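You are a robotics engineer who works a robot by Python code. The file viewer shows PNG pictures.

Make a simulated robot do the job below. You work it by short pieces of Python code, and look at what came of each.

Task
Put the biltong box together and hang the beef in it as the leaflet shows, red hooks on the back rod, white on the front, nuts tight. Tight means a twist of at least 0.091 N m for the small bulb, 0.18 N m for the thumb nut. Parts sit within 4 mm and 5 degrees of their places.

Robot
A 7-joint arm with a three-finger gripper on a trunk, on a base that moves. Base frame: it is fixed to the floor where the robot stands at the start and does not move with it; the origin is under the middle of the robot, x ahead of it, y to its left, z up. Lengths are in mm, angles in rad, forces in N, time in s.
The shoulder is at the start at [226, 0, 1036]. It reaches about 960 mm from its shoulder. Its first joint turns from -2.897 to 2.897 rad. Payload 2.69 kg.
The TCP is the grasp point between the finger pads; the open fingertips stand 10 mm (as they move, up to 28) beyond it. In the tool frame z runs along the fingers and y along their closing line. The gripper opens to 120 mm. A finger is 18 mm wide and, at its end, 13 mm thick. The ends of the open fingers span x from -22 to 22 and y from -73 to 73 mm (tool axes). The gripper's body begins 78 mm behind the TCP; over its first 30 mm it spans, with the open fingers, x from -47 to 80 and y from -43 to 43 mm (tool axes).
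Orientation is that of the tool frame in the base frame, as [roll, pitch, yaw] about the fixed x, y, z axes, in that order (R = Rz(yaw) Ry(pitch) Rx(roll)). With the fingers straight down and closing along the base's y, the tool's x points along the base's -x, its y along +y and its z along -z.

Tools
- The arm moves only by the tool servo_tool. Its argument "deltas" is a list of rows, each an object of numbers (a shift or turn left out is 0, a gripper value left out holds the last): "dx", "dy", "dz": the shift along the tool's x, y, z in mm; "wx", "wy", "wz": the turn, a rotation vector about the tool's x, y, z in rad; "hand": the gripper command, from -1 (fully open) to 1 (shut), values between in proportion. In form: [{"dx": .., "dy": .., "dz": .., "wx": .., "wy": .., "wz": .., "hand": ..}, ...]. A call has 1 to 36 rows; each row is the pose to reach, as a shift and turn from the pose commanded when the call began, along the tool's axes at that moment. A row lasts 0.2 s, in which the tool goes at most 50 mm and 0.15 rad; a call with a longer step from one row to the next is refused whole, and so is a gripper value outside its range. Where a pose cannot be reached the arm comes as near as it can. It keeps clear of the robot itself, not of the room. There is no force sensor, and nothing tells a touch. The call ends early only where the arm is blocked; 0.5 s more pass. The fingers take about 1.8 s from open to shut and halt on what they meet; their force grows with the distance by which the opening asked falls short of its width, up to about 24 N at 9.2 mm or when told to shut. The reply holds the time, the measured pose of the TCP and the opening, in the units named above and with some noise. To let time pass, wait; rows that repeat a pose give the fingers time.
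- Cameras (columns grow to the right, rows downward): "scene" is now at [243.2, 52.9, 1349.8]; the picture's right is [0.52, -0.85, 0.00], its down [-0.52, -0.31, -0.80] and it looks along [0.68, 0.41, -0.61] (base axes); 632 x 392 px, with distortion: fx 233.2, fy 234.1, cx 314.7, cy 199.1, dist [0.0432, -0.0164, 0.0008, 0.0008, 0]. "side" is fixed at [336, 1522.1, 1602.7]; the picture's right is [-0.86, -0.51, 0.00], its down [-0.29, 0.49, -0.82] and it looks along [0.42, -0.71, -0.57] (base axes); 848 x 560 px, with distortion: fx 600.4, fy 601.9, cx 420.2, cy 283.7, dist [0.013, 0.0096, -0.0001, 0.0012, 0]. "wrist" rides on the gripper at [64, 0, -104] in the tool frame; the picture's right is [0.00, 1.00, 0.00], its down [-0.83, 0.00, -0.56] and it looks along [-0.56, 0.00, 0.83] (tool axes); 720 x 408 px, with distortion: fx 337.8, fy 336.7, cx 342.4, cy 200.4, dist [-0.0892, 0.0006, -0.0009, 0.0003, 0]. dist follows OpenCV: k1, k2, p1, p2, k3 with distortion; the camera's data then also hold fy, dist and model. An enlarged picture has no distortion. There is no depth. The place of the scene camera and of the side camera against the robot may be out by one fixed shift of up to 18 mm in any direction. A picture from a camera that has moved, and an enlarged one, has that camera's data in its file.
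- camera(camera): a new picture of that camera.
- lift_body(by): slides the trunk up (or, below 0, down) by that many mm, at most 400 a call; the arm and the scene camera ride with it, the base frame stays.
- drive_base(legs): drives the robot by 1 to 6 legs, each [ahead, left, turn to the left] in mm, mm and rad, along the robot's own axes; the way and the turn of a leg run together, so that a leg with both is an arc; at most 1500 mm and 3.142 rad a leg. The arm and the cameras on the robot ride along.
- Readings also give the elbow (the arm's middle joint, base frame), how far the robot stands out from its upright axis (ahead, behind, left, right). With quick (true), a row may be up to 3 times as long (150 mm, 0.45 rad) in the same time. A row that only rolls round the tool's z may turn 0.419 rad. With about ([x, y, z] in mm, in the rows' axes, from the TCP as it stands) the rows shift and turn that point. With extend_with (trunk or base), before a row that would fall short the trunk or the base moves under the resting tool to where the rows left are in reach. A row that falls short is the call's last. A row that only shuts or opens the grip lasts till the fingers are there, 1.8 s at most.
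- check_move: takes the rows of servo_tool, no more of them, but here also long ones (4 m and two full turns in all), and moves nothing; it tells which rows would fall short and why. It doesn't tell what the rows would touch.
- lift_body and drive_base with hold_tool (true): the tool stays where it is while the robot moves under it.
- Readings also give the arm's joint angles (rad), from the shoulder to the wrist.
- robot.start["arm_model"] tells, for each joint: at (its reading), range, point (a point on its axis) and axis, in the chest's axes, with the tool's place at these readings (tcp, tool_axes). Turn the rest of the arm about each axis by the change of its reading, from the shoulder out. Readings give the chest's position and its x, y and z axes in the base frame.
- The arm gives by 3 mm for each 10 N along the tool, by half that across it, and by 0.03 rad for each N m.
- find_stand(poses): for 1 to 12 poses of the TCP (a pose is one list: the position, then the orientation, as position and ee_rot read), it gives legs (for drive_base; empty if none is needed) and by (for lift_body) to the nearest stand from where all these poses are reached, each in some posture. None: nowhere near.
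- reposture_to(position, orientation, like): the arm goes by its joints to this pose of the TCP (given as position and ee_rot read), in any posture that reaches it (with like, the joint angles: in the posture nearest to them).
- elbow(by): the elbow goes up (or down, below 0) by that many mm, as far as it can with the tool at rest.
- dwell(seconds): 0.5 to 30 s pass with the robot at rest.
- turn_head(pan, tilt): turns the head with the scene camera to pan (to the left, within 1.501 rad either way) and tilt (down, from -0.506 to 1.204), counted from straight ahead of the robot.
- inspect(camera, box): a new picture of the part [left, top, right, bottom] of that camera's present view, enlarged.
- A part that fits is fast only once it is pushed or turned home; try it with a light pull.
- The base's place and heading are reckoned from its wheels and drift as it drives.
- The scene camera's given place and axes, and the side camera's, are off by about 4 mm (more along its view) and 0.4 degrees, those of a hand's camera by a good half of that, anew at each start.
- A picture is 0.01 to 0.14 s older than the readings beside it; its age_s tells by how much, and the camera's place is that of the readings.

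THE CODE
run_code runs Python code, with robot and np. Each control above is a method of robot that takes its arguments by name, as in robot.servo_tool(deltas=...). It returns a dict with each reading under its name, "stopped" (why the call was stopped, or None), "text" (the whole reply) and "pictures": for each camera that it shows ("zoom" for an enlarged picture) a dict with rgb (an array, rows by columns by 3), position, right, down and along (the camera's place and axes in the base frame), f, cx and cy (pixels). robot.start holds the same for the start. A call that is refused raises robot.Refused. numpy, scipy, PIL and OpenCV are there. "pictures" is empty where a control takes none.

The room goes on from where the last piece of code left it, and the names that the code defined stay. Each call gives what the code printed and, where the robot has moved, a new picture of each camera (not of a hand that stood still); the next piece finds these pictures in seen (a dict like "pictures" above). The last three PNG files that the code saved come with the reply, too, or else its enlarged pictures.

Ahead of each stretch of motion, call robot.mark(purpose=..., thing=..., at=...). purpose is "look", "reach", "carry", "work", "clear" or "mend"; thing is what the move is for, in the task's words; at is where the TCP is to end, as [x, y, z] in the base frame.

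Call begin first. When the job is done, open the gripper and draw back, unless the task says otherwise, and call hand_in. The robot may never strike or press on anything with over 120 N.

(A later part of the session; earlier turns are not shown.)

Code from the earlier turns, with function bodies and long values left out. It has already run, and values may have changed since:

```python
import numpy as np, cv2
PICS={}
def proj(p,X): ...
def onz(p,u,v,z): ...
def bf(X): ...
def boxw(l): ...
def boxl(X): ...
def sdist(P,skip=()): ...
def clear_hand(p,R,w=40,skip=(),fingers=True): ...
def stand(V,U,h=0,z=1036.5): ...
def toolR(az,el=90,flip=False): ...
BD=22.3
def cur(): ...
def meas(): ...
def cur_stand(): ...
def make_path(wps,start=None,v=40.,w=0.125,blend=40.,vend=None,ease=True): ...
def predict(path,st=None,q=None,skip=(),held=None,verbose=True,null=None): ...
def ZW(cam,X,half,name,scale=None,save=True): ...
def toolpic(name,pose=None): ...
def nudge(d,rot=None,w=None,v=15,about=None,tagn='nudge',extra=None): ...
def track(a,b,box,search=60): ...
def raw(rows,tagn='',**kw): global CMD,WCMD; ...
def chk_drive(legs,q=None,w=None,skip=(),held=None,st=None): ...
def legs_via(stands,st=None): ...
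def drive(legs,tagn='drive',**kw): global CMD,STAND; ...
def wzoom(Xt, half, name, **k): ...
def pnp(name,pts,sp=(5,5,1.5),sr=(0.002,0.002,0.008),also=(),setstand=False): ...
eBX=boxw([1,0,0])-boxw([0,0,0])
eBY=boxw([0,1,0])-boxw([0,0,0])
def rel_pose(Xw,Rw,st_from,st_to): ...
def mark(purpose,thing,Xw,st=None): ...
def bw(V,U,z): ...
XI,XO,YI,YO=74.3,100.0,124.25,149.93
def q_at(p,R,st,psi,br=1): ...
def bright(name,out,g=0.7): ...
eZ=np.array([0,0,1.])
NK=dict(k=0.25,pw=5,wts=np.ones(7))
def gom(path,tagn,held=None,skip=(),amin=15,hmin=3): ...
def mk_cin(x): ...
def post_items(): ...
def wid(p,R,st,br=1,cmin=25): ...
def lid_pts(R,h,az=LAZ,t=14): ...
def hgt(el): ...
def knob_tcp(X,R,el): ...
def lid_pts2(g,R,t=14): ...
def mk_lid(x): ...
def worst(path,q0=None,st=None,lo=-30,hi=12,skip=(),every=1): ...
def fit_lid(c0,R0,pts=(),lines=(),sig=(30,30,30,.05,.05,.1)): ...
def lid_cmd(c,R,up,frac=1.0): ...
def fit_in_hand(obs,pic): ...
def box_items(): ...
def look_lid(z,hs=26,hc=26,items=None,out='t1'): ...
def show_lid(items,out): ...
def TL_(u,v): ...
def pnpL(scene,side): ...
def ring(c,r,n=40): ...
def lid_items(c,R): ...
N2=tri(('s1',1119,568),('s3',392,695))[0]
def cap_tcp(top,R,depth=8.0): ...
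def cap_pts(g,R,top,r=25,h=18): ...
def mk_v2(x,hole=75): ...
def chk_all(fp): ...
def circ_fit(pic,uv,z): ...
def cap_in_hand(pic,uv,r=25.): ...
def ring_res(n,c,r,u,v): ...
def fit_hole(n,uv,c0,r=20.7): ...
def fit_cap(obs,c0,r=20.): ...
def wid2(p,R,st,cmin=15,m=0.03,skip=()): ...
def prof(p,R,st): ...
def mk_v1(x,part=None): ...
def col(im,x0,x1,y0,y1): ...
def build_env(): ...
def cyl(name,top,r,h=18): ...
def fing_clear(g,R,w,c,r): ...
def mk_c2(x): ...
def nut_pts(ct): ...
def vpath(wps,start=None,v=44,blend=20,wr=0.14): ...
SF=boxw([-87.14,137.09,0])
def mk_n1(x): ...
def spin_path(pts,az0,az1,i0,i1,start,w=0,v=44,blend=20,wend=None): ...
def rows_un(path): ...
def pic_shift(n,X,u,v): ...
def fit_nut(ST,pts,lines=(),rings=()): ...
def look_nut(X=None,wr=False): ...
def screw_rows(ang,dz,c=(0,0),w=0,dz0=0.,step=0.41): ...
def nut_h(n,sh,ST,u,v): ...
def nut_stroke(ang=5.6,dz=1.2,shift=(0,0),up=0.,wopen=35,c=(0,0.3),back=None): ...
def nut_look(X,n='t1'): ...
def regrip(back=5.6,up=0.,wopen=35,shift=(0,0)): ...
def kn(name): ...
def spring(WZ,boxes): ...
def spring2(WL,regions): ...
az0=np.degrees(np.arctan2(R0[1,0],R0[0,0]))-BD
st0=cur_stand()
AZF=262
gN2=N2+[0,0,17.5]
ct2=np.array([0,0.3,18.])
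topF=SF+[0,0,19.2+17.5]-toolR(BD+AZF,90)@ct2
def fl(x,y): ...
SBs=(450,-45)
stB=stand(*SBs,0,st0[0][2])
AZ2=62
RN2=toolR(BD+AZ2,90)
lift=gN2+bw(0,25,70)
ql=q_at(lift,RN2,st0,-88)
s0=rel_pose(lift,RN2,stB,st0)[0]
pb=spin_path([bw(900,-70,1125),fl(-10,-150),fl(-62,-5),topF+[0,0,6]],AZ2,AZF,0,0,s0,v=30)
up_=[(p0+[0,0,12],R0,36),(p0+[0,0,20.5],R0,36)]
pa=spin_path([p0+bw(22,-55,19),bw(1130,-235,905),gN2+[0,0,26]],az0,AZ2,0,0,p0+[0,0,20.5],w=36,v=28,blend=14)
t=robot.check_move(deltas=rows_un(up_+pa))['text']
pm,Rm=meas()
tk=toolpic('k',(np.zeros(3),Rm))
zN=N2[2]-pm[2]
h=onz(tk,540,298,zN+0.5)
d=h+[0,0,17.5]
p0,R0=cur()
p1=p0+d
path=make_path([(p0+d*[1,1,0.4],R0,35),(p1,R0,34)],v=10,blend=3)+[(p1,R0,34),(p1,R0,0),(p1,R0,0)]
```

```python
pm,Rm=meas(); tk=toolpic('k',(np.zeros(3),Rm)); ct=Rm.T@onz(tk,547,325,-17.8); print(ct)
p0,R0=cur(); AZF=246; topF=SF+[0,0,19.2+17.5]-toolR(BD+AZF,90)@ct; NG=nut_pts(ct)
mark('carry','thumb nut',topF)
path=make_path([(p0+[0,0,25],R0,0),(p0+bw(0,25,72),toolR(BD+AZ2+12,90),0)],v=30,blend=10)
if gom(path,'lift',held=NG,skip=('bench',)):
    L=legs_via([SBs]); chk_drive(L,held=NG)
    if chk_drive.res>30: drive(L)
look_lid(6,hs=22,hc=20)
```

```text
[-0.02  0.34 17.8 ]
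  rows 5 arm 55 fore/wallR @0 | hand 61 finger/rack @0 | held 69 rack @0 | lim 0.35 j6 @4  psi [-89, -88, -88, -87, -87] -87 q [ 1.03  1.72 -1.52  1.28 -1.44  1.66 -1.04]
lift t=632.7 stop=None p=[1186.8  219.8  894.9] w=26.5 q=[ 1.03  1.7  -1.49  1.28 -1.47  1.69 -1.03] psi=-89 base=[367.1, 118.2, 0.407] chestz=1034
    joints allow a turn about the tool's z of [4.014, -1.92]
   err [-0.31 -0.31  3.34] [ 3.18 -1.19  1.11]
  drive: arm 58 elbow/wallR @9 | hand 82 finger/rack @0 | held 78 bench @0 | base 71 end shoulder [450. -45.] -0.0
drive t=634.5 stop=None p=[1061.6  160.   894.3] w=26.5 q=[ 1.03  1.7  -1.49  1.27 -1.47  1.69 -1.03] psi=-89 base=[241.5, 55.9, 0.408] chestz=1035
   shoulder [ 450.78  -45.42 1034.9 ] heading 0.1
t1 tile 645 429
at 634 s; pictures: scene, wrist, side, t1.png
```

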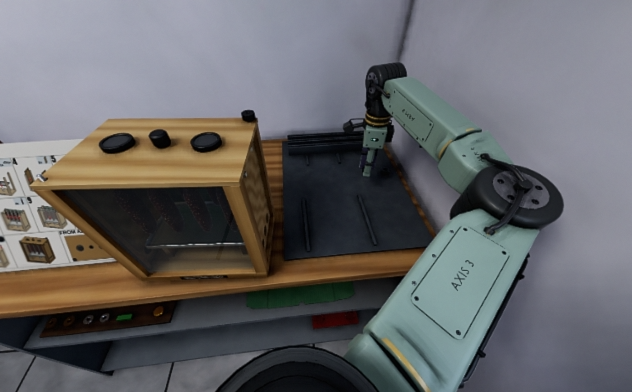

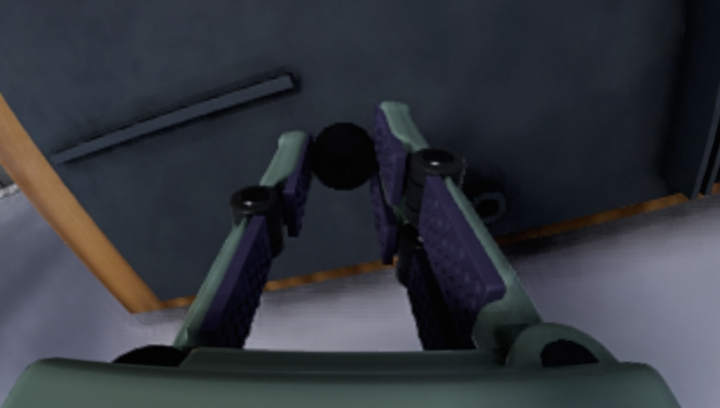

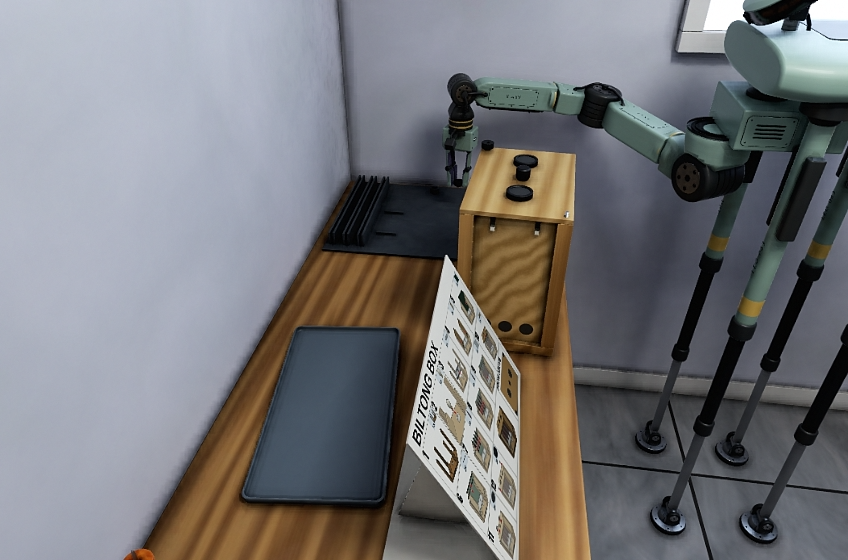

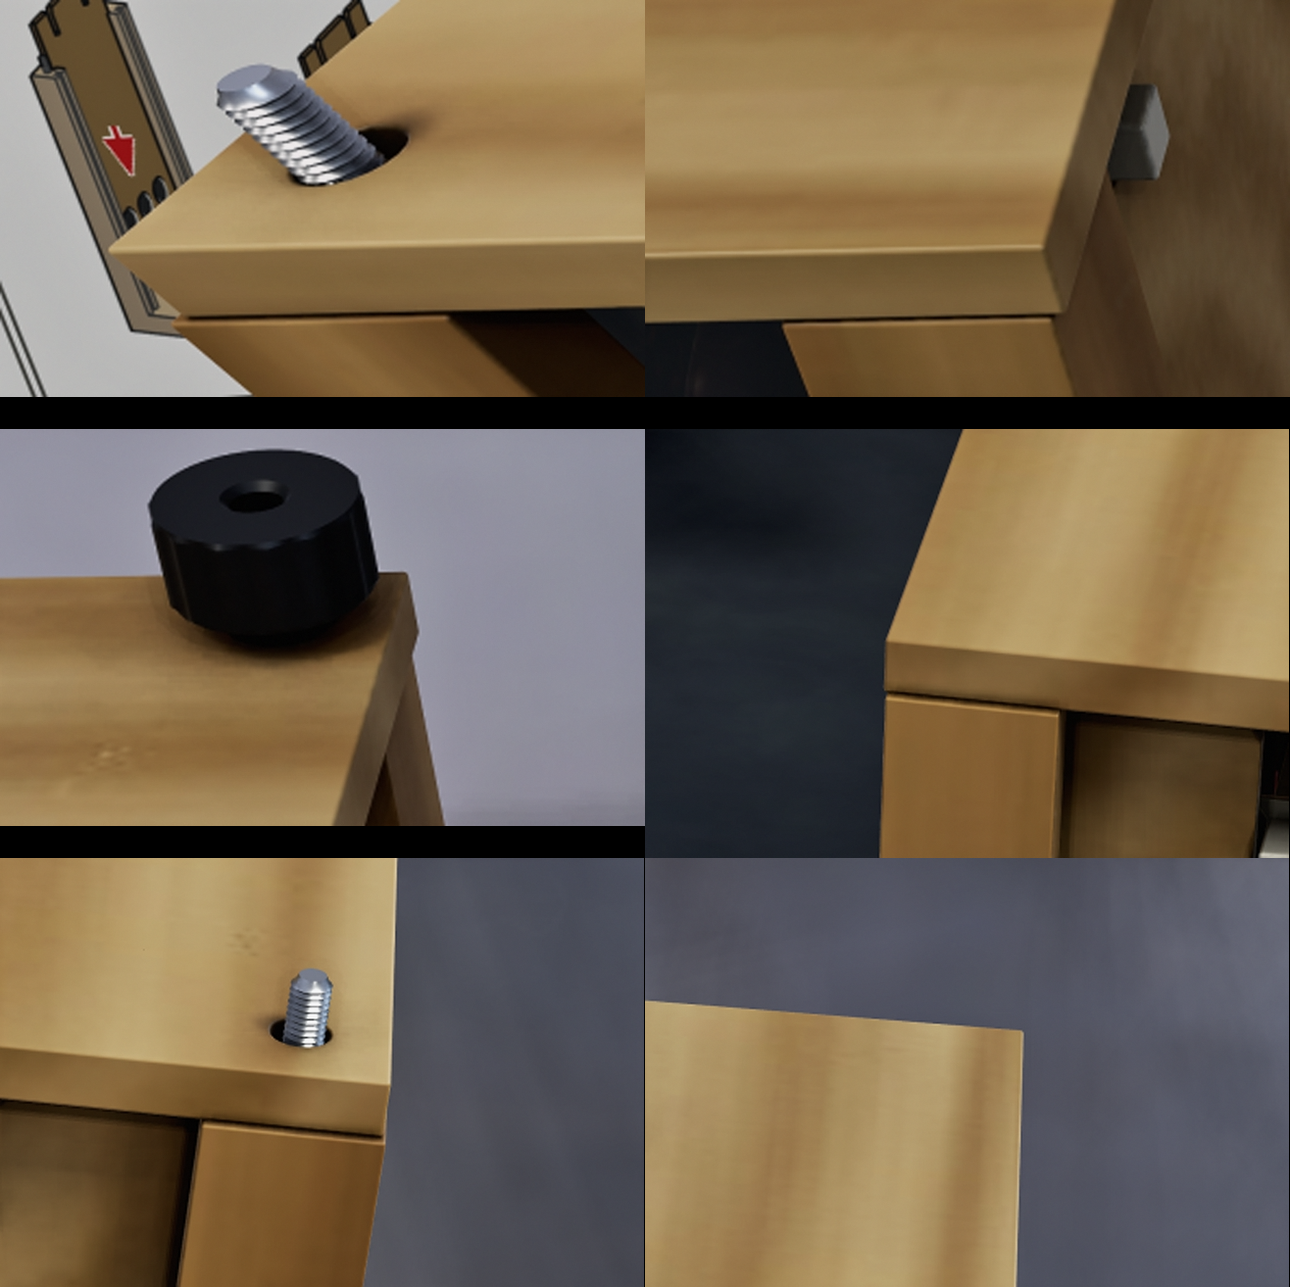

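```python
pts=lambda L:[(boxw([*X,0][:3]),*TL_(u,v)[1:],TL_(u,v)[0]) for X,u,v in L]
pnp('L3',pts([((XO,YO),886,694),((XI,YO),1059,711),((-XI,YO),201,1122),((-XO,YO),384,1139),((-87.14,137.09,19.2),314,975)]),sp=(1,1,1),sr=(0.001,0.001,0.001),also=('L4','L5'))
pnp('L0',pts([((-XO,YO),171,322),((-XO,YI),447,316),((-87.14,137.09,19.2),243,77),((-XO,-YI),781,324),((-XO,-YO),1052,318),((87.14,-137.09,26.8),254,496)]),also=('L1','L2'),setstand=True); print(bf(cur_stand()[0]))
p0,R0=cur(); az0=np.degrees(np.arctan2(R0[1,0],R0[0,0]))-BD; print(az0,R0[:,2])
zt=topF[2]+6.5
pb=spin_path([bw(900,-70,1125),fl(-10,-150),fl(-62,-5),topF+[0,0,6]],az0,AZF,0,0,p0,v=34)
predict(pb,held=NG,skip=('bench',),null=NK); worst(pb,every=2,lo=-15); print(robot.check_move(deltas=rows_un(pb))['text'][:300])
print([round(sdist(NG@b.T+a,())[1].min()) for a,b,c in pb],[round(clear_hand(a,b,26,())[0]) for a,b,c in pb])
```

```text
pnp [-0.08  0.43 -0.11] [0.18 0.42 0.26] res px 3.3
  pnp [-0.65 -0.41 -0.11] [-0.47 -3.47 -1.23] res px 2.0
[ 450.02  -45.55 1034.9 ]
73.93639993922359 [-0.  0. -1.]
rows 24 roll per row 0.13
  rows 24 arm 52 upper/lid @23 | hand 13 finger/studFL @22 | held 5 studFL @22 | lim 0.00 j6 @23  psi [-89, -86, -86, -85, -83, -85] -88 q [-0.01  2.05 -1.17  1.4  -1.12  2.01 -2.67]
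-88:55 elbow/wallR@-89 | -87:55 elbow/wallR@-99 | -86:60 elbow/wallR@-92 | -85:70 elbow/wallR@-92 | -85:87 elbow/wallR@-89 | -85:105 elbow/wallR@-88 | -84:121 elbow/wallR@-82 | -83:150 elbow/wallR@-84 | -83:171 upper/lid@-86 | -83:133 upper/lid@-87 | -85:81 elbow/lid@-88 | -87:59 elbow/lid@-87
every row is in reach
[93, 114, 137, 160, 183, 163, 142, 122, 102, 82, 62, 38, 16, 15, 7, 5, 12, 16, 16, 16, 16, 16, 5, 8] [101, 122, 145, 126, 105, 90, 84, 89, 78, 63, 43, 24, 19, 23, 13, 13, 16, 23, 24, 24, 24, 15, 14, 18]
at 634 s; pictures: scene, wrist, side
```

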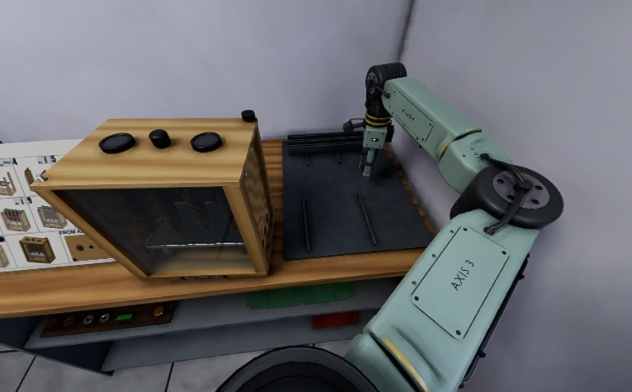

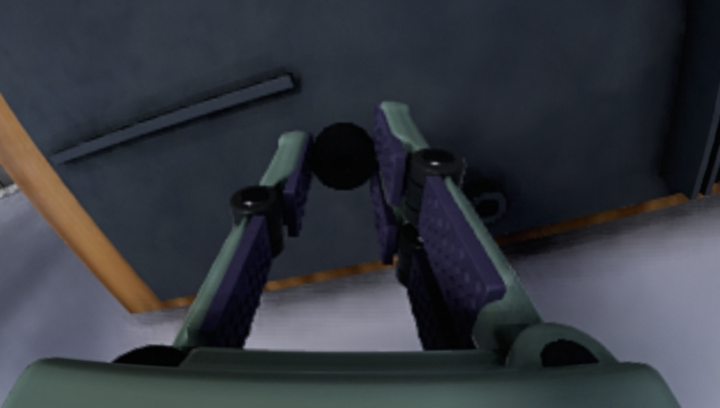

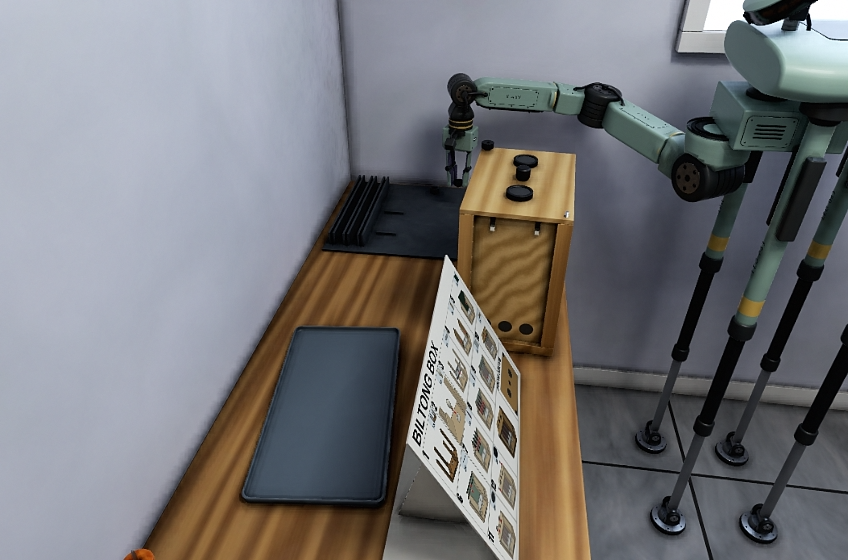

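```python
pb=spin_path([bw(860,-70,1128),fl(-48,-150),fl(-70,-5),topF+[0,0,6.5]],az0,AZF,0,0,p0,v=36)
predict(pb,held=NG,skip=('bench',),null=NK); t=robot.check_move(deltas=rows_un(pb))['text']; print(t[:200])
print([round(sdist(NG@b.T+a,())[1].min()) for a,b,c in pb])
if 'every row' in t and predict.res['arm']>35 and predict.res['held']>4:
    raw(rows_un(pb),'carry')
    ZW('scene',SF+[0,0,24],26,'B0',scale=1.6,save=False); ZW('side',SF+[0,0,24],22,'A0',scale=1.2,save=False); bright('A0','a'); bright('B0','b')
    wzoom([0,0,35],130,'k',scale=1.5,save=False); bright('k','kb')
```

```text
rows 23 roll per row 0.13
  rows 23 arm 50 elbow/wallR @2 | hand 13 finger/studFL @21 | held 6 studFL @21 | lim 0.00 j6 @22  psi [-89, -87, -86, -86, -84, -83, -84, -87] -88 q [-0.01  2.06 -1.17  1.4  -1.11  2.01 -2.68]
every row is in reach
[93, 115, 138, 162, 183, 162, 143, 123, 104, 84, 63, 36, 15, 16, 16, 16, 16, 16, 16, 16, 16, 6, 8]
carry t=639.6 stop=None p=[ 611.1  606.5 1146. ] w=26.5 q=[-0.02  2.06 -1.17  1.39 -1.12  2.01 -2.68] psi=-88 base=[241.2, 55.7, 0.408] chestz=1035
    joints allow a turn about the tool's z of [5.76, -0.175]
   err [2.84 0.5  0.38] [-4.    0.45 -2.89]
at 640 s; pictures: scene, wrist, side, a.png, b.png, kb.png
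```

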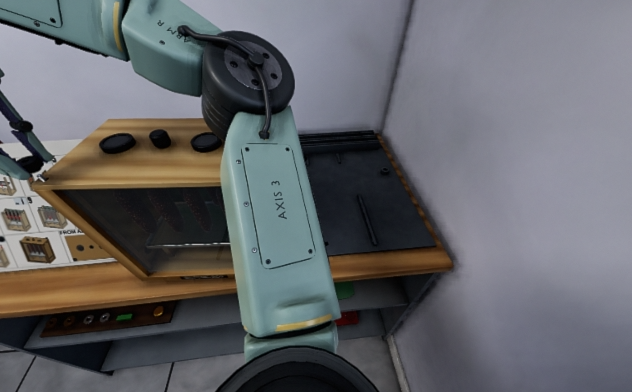

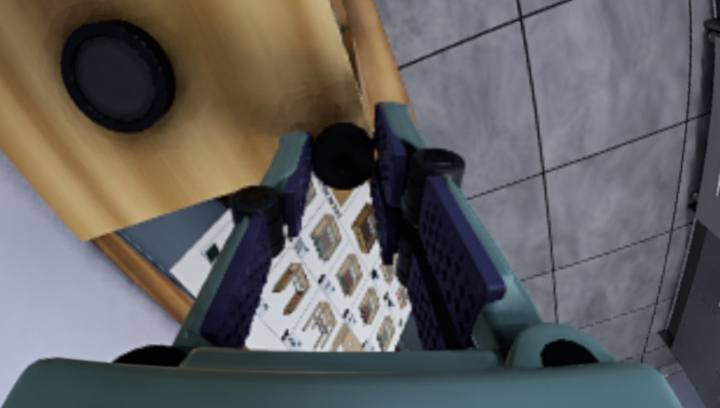

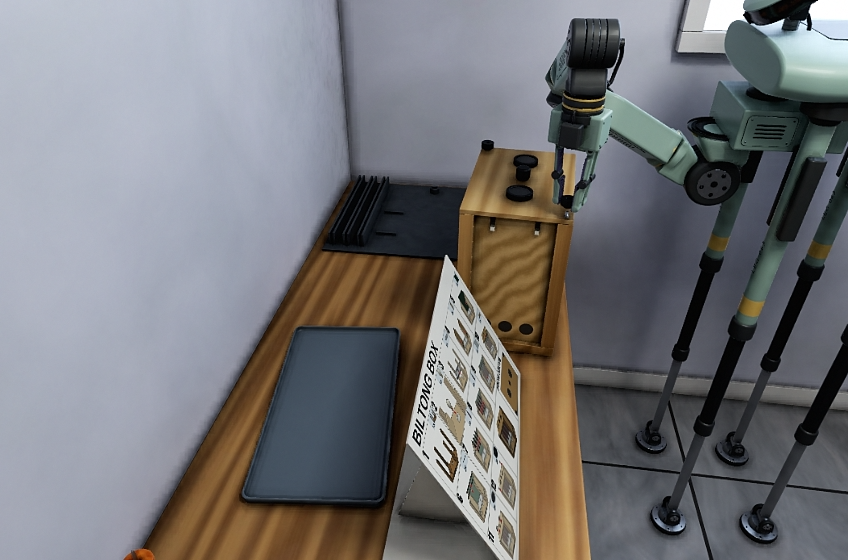

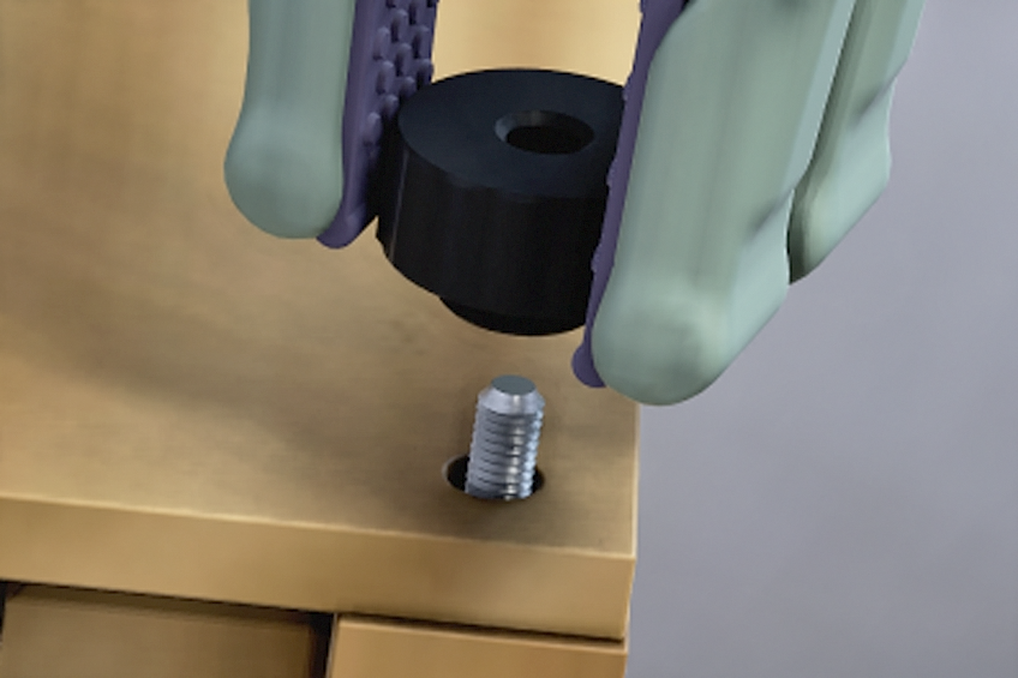

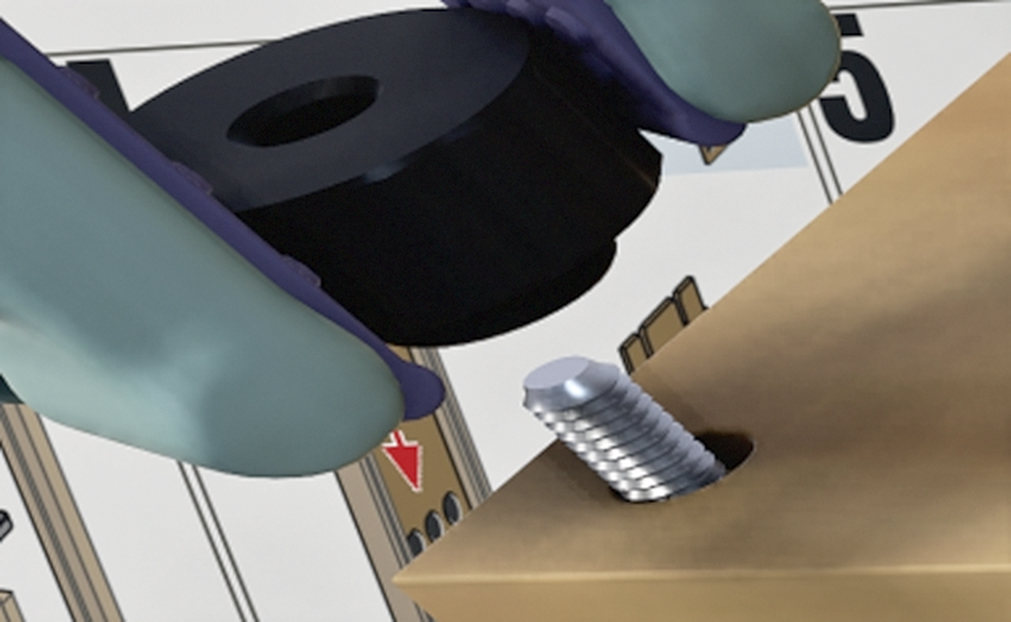

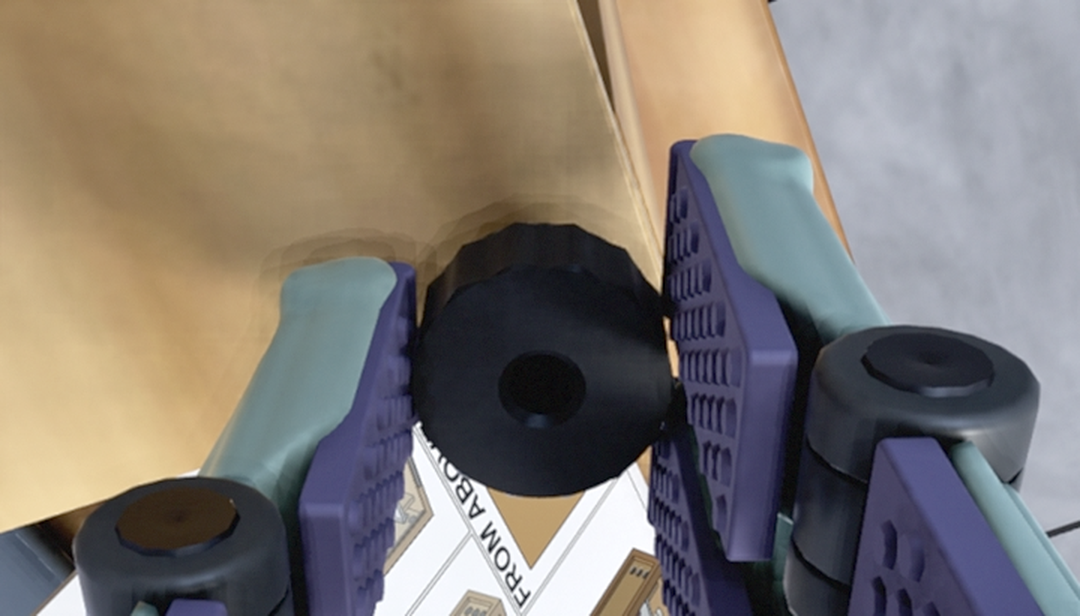

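```python
import inspect as _I
pm,Rm=meas(); ST=SF+np.array([0,0,19.2])
sA=pic_shift('A0',ST,513,385); sB=pic_shift('B0',ST,556,373)
print(sA,sB)
print(fit_nut(ST,[('A0',sA,None,545,132),('B0',sB,None,304,111)]))
```

```text
[-0.15 -0.14  0.18] [-0.94  0.14 -0.31]
  nut [ 0.47 -1.63 24.6 ] res [ 0.  0.  0. -0.]
[ 0.47 -1.63 24.6 ]
at 640 s; pictures: none, as the robot has not moved
```

```python
mark('carry','thumb nut',SF+np.array([0,0,52.]))
nudge(-0.35*eBX+1.2*eBY-5*eZ,v=6)
ZW('side',SF+np.array([0,0,24.]),22,'A1',scale=1.2); ZW('scene',SF+np.array([0,0,24.]),26,'B1',scale=1.6)
pm,Rm=meas(); print(boxl(pm))
```

```text
nudge t=641.0 stop=None p=[ 610.1  609.3 1141.3] w=26.5 q=[-0.02  2.05 -1.18  1.4  -1.12  2.   -2.68] psi=-88 base=[241.1, 55.7, 0.408] chestz=1035
    joints allow a turn about the tool's z of [5.76, -0.175]
   err [2.57 2.28 0.68] [-3.99  0.45 -4.89]
[-83.99 139.45  56.68]
at 641 s; pictures: scene, wrist, side, A1.png, B1.png
```

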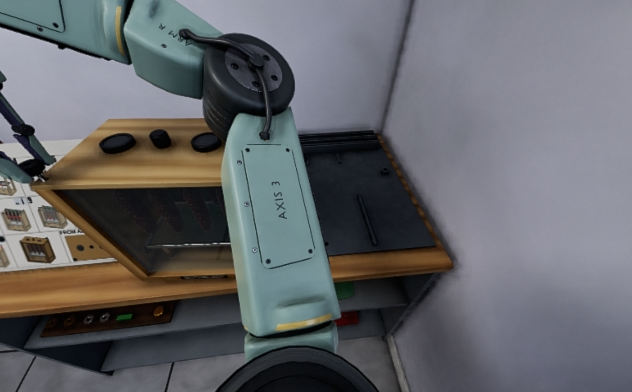

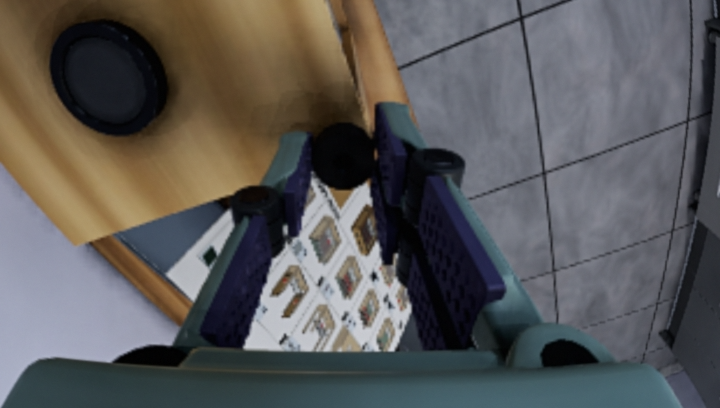

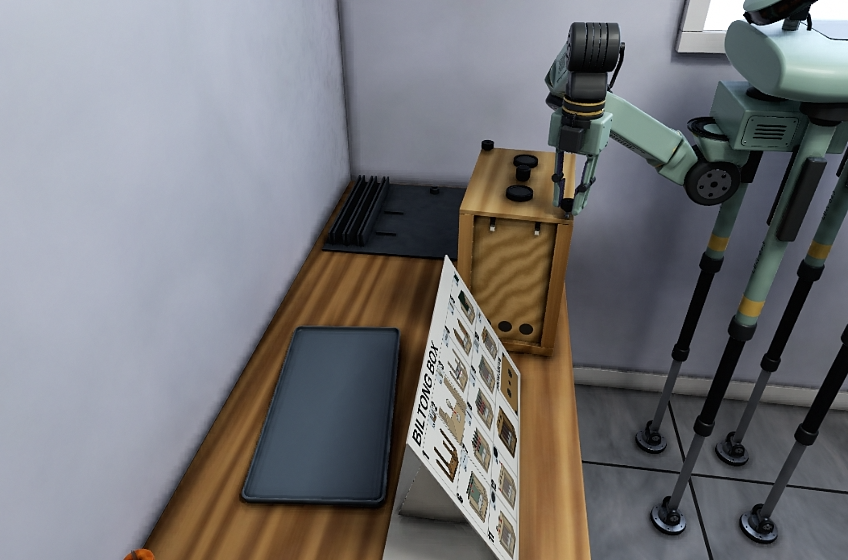

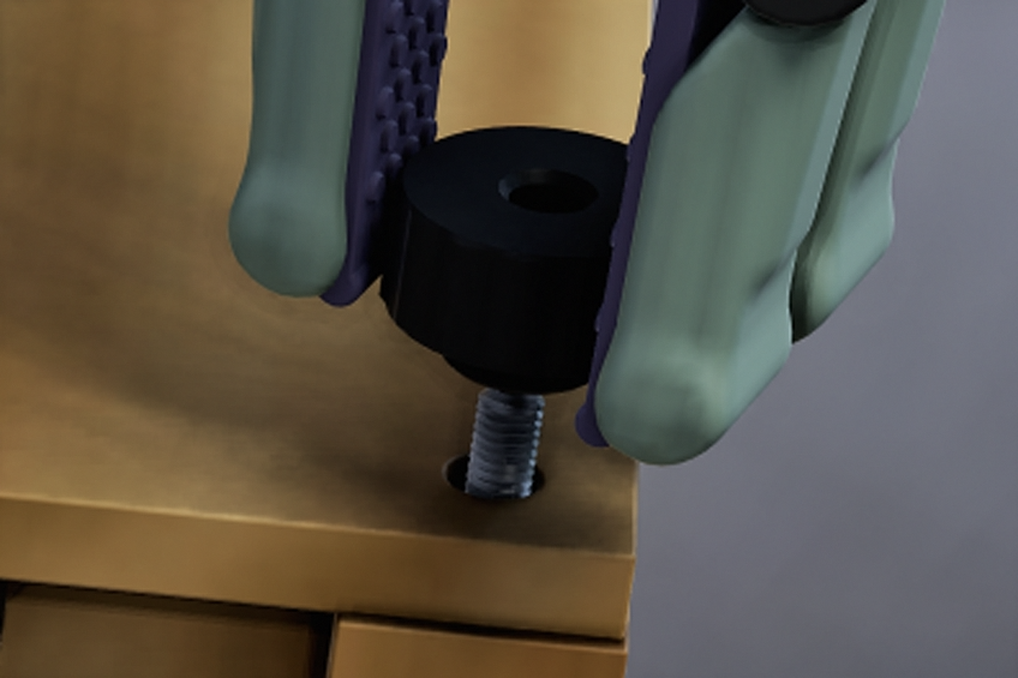

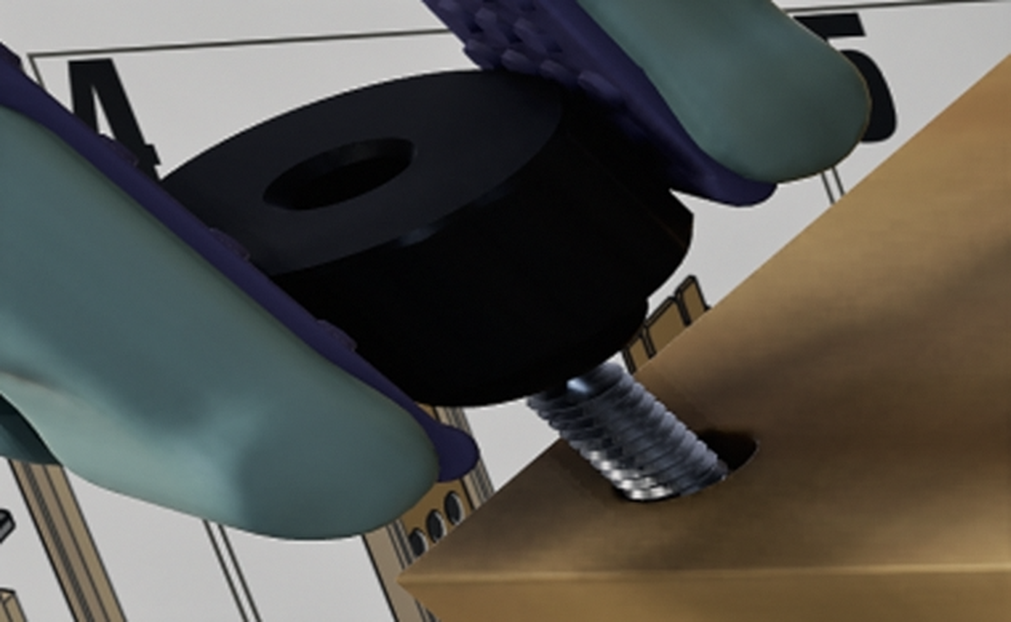

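```python
print(track(PICS['A0']['rgb'],PICS['A1']['rgb'],(360,370,540,470)),track(PICS['B0']['rgb'],PICS['B1']['rgb'],(380,260,480,330)),PICS['A0']['rgb'].shape,PICS['B0']['rgb'].shape)
sA1=pic_shift('A1',ST,513,385); sB1=pic_shift('B1',ST,556,373); print(sA1,sB1)
x=fit_nut(ST,[('A1',sA,None,549,190),('B1',sB,None,340,174)])
print(Rm[:,2], boxl(pm+Rm@ct)-boxl(ST))
```

```text
(array([0.5 , 0.35]), 0.8625865578651428) (array([ 1.47, -0.15]), 0.7266860604286194) (565, 848, 3) (389, 632, 3)
[-0.15 -0.14  0.18] [-1.04  0.23 -0.19]
  nut [-0.51 -0.44 19.59] res [-0.8 -0.8 -0.2  0.9]
[-0. -0. -1.] [ 2.8   2.43 19.68]
at 641 s; pictures: none, as the robot has not moved
```

```python
p_before=meas()[0].copy()
nudge(0.35*eBX+0.3*eBY-8.3*eZ,v=6)
ZW('side',SF+np.array([0,0,24.]),22,'A2',scale=1.2); ZW('scene',SF+np.array([0,0,24.]),26,'B2',scale=1.6)
pm,Rm=meas(); print(boxl(pm),boxl(pm)-boxl(p_before))
```

```text
nudge t=641.9 stop=None p=[ 611.1  607.6 1132. ] w=26.5 q=[-0.01  2.04 -1.18  1.42 -1.13  1.99 -2.67] psi=-88 base=[241.2, 55.7, 0.408] chestz=1035
    joints allow a turn about the tool's z of [5.76, -0.349]
   err [ 3.34  0.18 -0.32] [-3.02 -1.56 -5.89]
[-83.61 137.52  47.38] [ 0.38 -1.94 -9.3 ]
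at 642 s; pictures: scene, wrist, side, A2.png, B2.png
```

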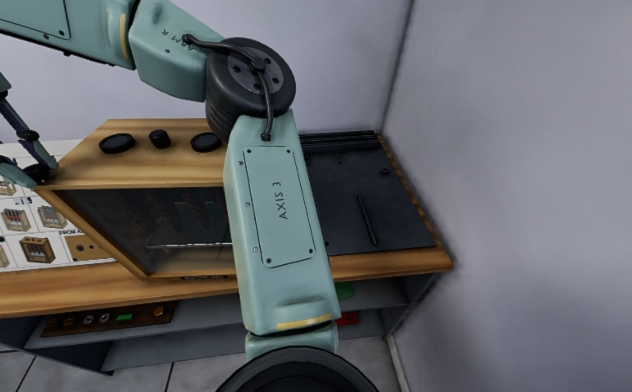

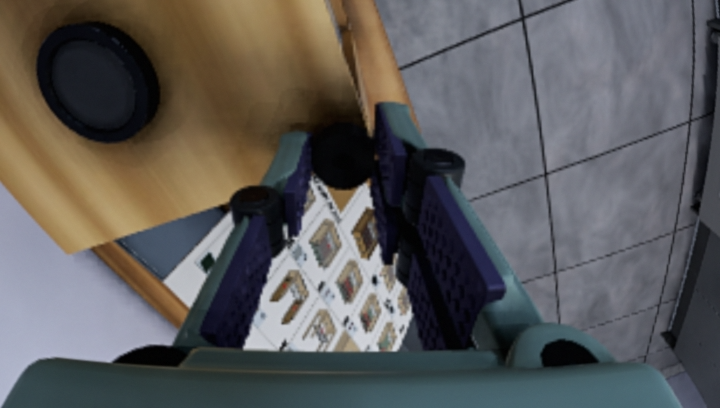

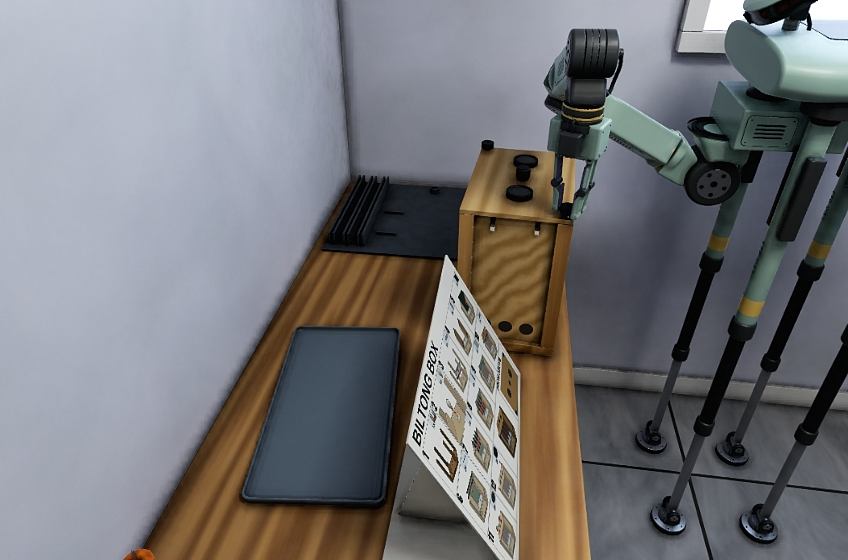

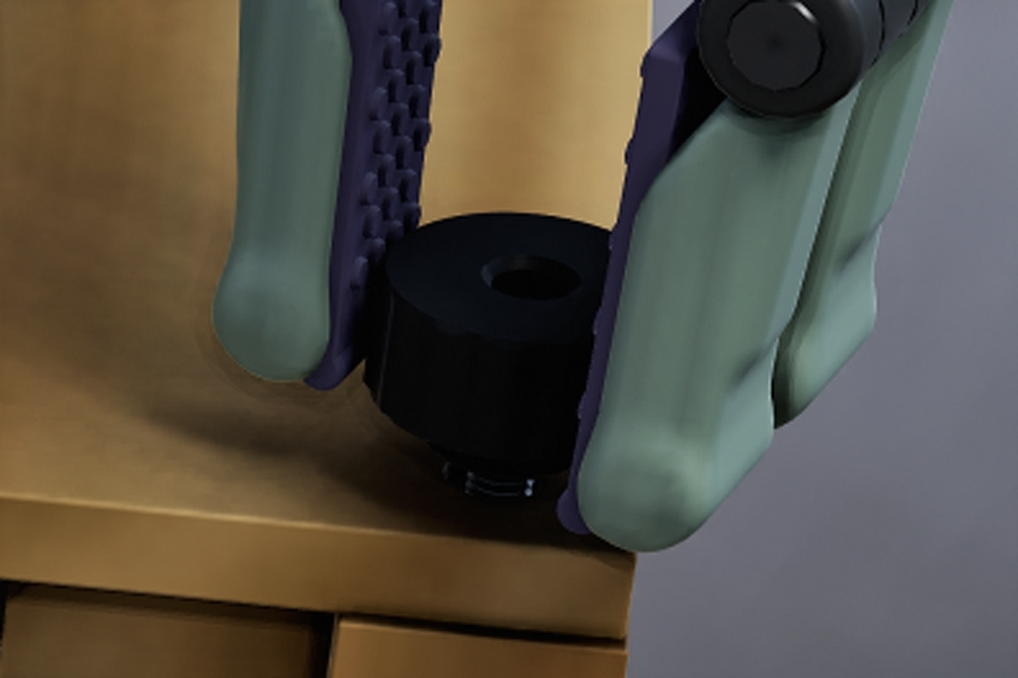

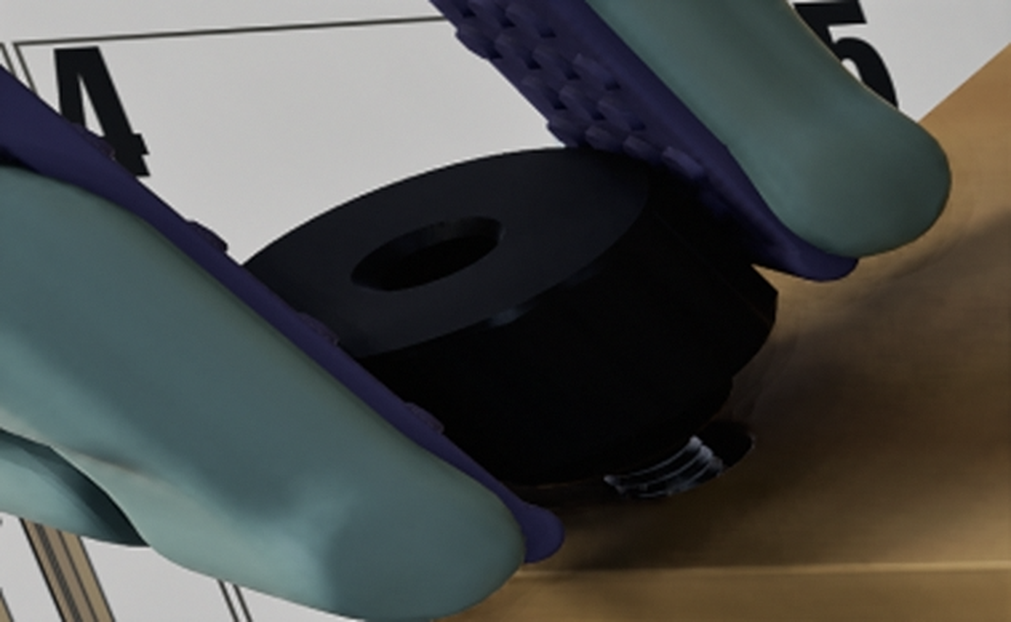

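```python
print(track(PICS['A0']['rgb'],PICS['A2']['rgb'],(300,480,540,550)),track(PICS['B0']['rgb'],PICS['B2']['rgb'],(420,300,600,380)))
x=fit_nut(ST,[('A2',sA,None,531,277),('B2',sB,None,428-(-0),254)])
rows=screw_rows(5.6,1.2,ct,dz0=0.8)
print(robot.check_move(deltas=rows)['text'][:400])
```

```text
(array([2.  , 1.15]), 0.8683844208717346) (array([-18.84,  -0.69]), 0.8594611287117004)
  nut [-0.09 -0.15 10.95] res [-0.6 -0.6 -0.2  0.7]
every row is in reach
at 642 s; pictures: scene, wrist, side
```

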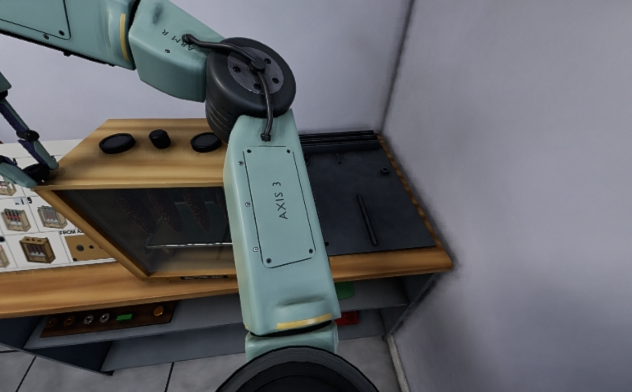

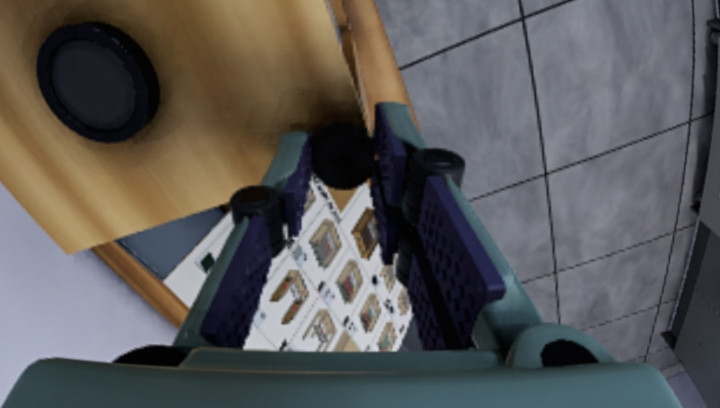

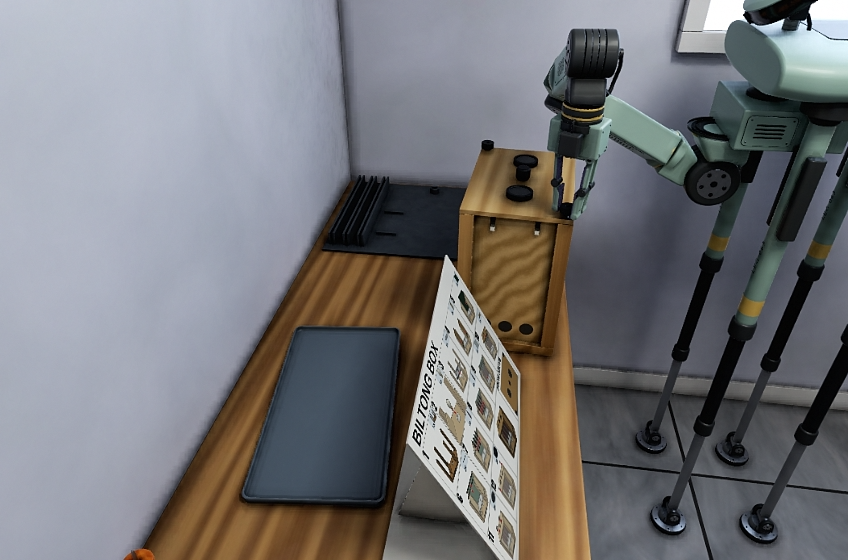

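```python
mark('work','thumb nut',SF+np.array([0,0,45.]))
raw(screw_rows(5.6,0.9,ct,dz0=0.6),'screw')
ZW('side',SF+np.array([0,0,24.]),22,'A3',scale=1.2); ZW('scene',SF+np.array([0,0,24.]),26,'B3',scale=1.6)
pm,Rm=meas(); print(boxl(pm))
```

```text
screw t=645.3 stop=None p=[ 611.   609.2 1132.7] w=26.5 q=[ 0.04  2.17 -1.31  1.42 -0.99  1.87  2.86] psi=-76 base=[241.1, 55.7, 0.408] chestz=1035
    joints allow a turn about the tool's z of [0.0, -5.934]
   err [3.31 1.56 1.88] [-3.71 -4.97 -8.07]
[-83.17 139.06  48.08]
at 645 s; pictures: scene, wrist, side, A3.png, B3.png
```

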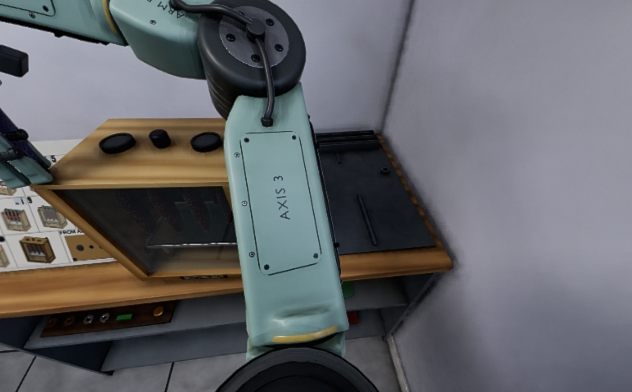

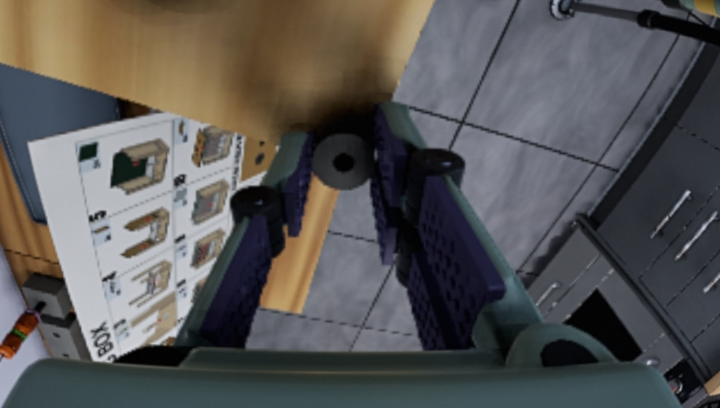

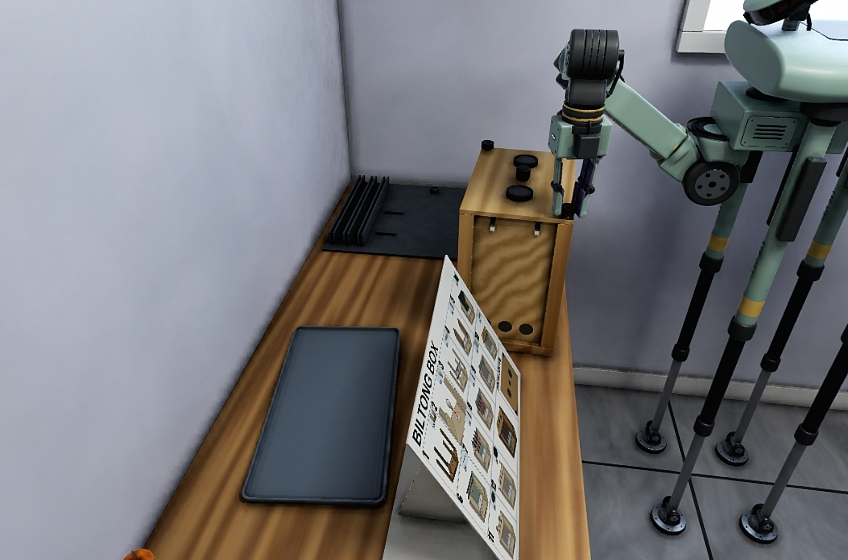

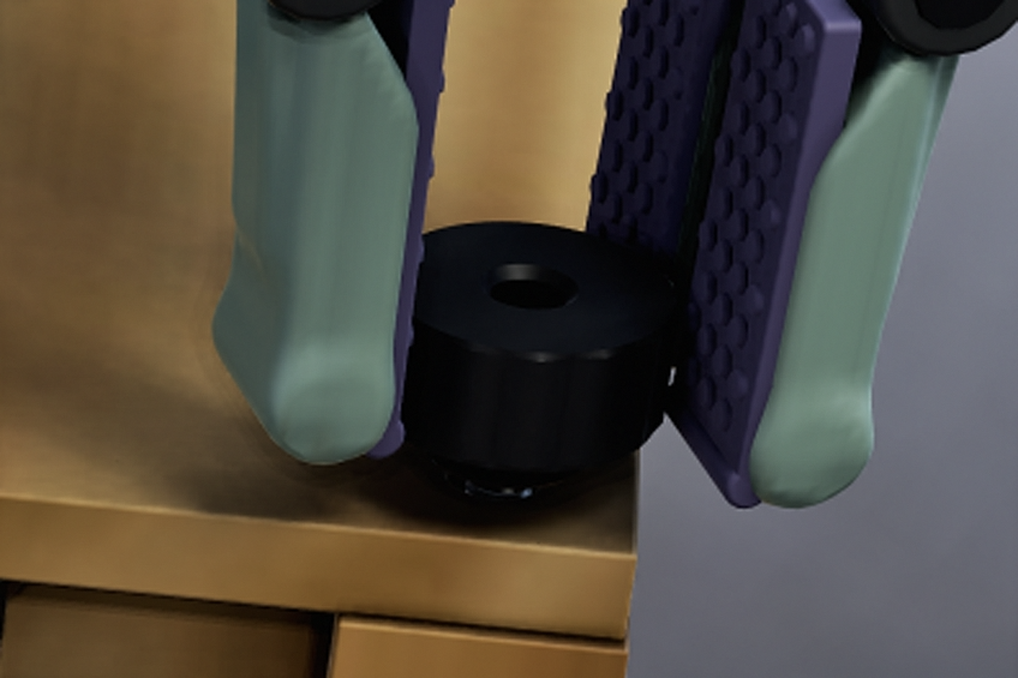

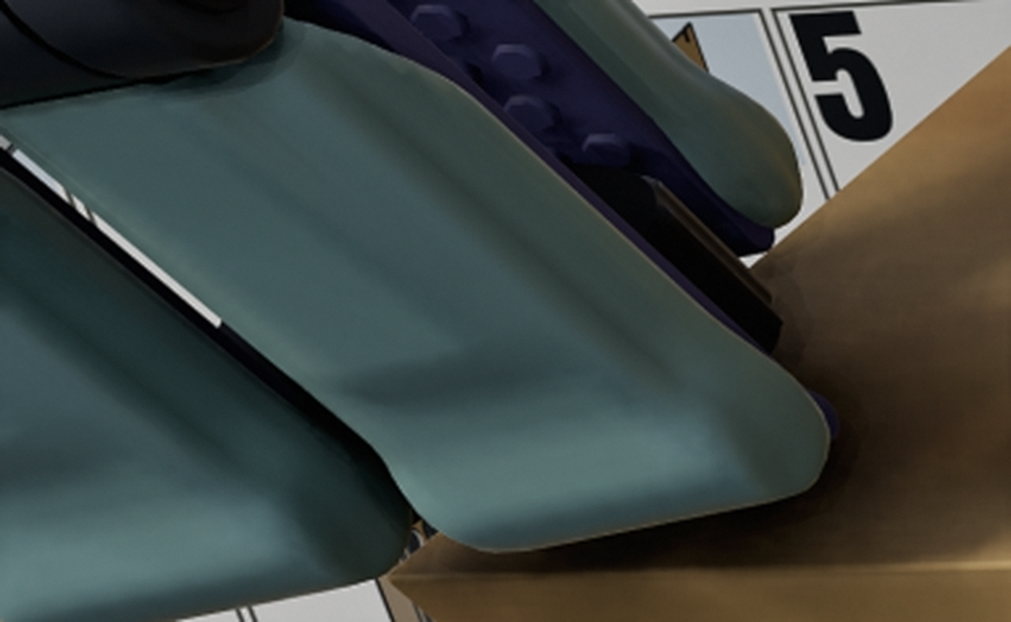

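```python
print(track(PICS['A2']['rgb'],PICS['A3']['rgb'],(365,170,480,260)))
nut_stroke(up=0.3,dz=0.9)
ZW('side',SF+np.array([0,0,24.]),22,'A4',scale=1.2)
pm,Rm=meas(); print(boxl(pm))
print('top',track(PICS['A3']['rgb'],PICS['A4']['rgb'],(365,175,490,270),30),'lid',track(PICS['A3']['rgb'],PICS['A4']['rgb'],(200,480,540,550),12),'finger',track(PICS['A3']['rgb'],PICS['A4']['rgb'],(620,330,740,430),30))
print(proj('A4',ST+[0,0,10]),proj('A4',ST+[0,0,9]))
```

```text
(array([-1.1 ,  7.64]), 0.967517614364624)
screw t=653.0 stop=None p=[ 609.3  608.8 1130.5] w=26.5 q=[ 0.04  2.16 -1.31  1.43 -0.99  1.86  2.86] psi=-76 base=[241.2, 55.8, 0.408] chestz=1035
    joints allow a turn about the tool's z of [0.0, -5.934]
   err [1.61 1.16 0.28] [-2.08  4.21 -0.07]
[-84.91 139.25  45.88]
top (array([1.02, 7.5 ]), 0.98717200756073) lid (array([-0.02,  0.03]), 0.9987108707427979) finger (array([3.14, 7.06]), 0.9938805103302002)
[[525.55 288.4 ]] [[524.06 298.3 ]]
at 653 s; pictures: scene, wrist, side, A4.png
```

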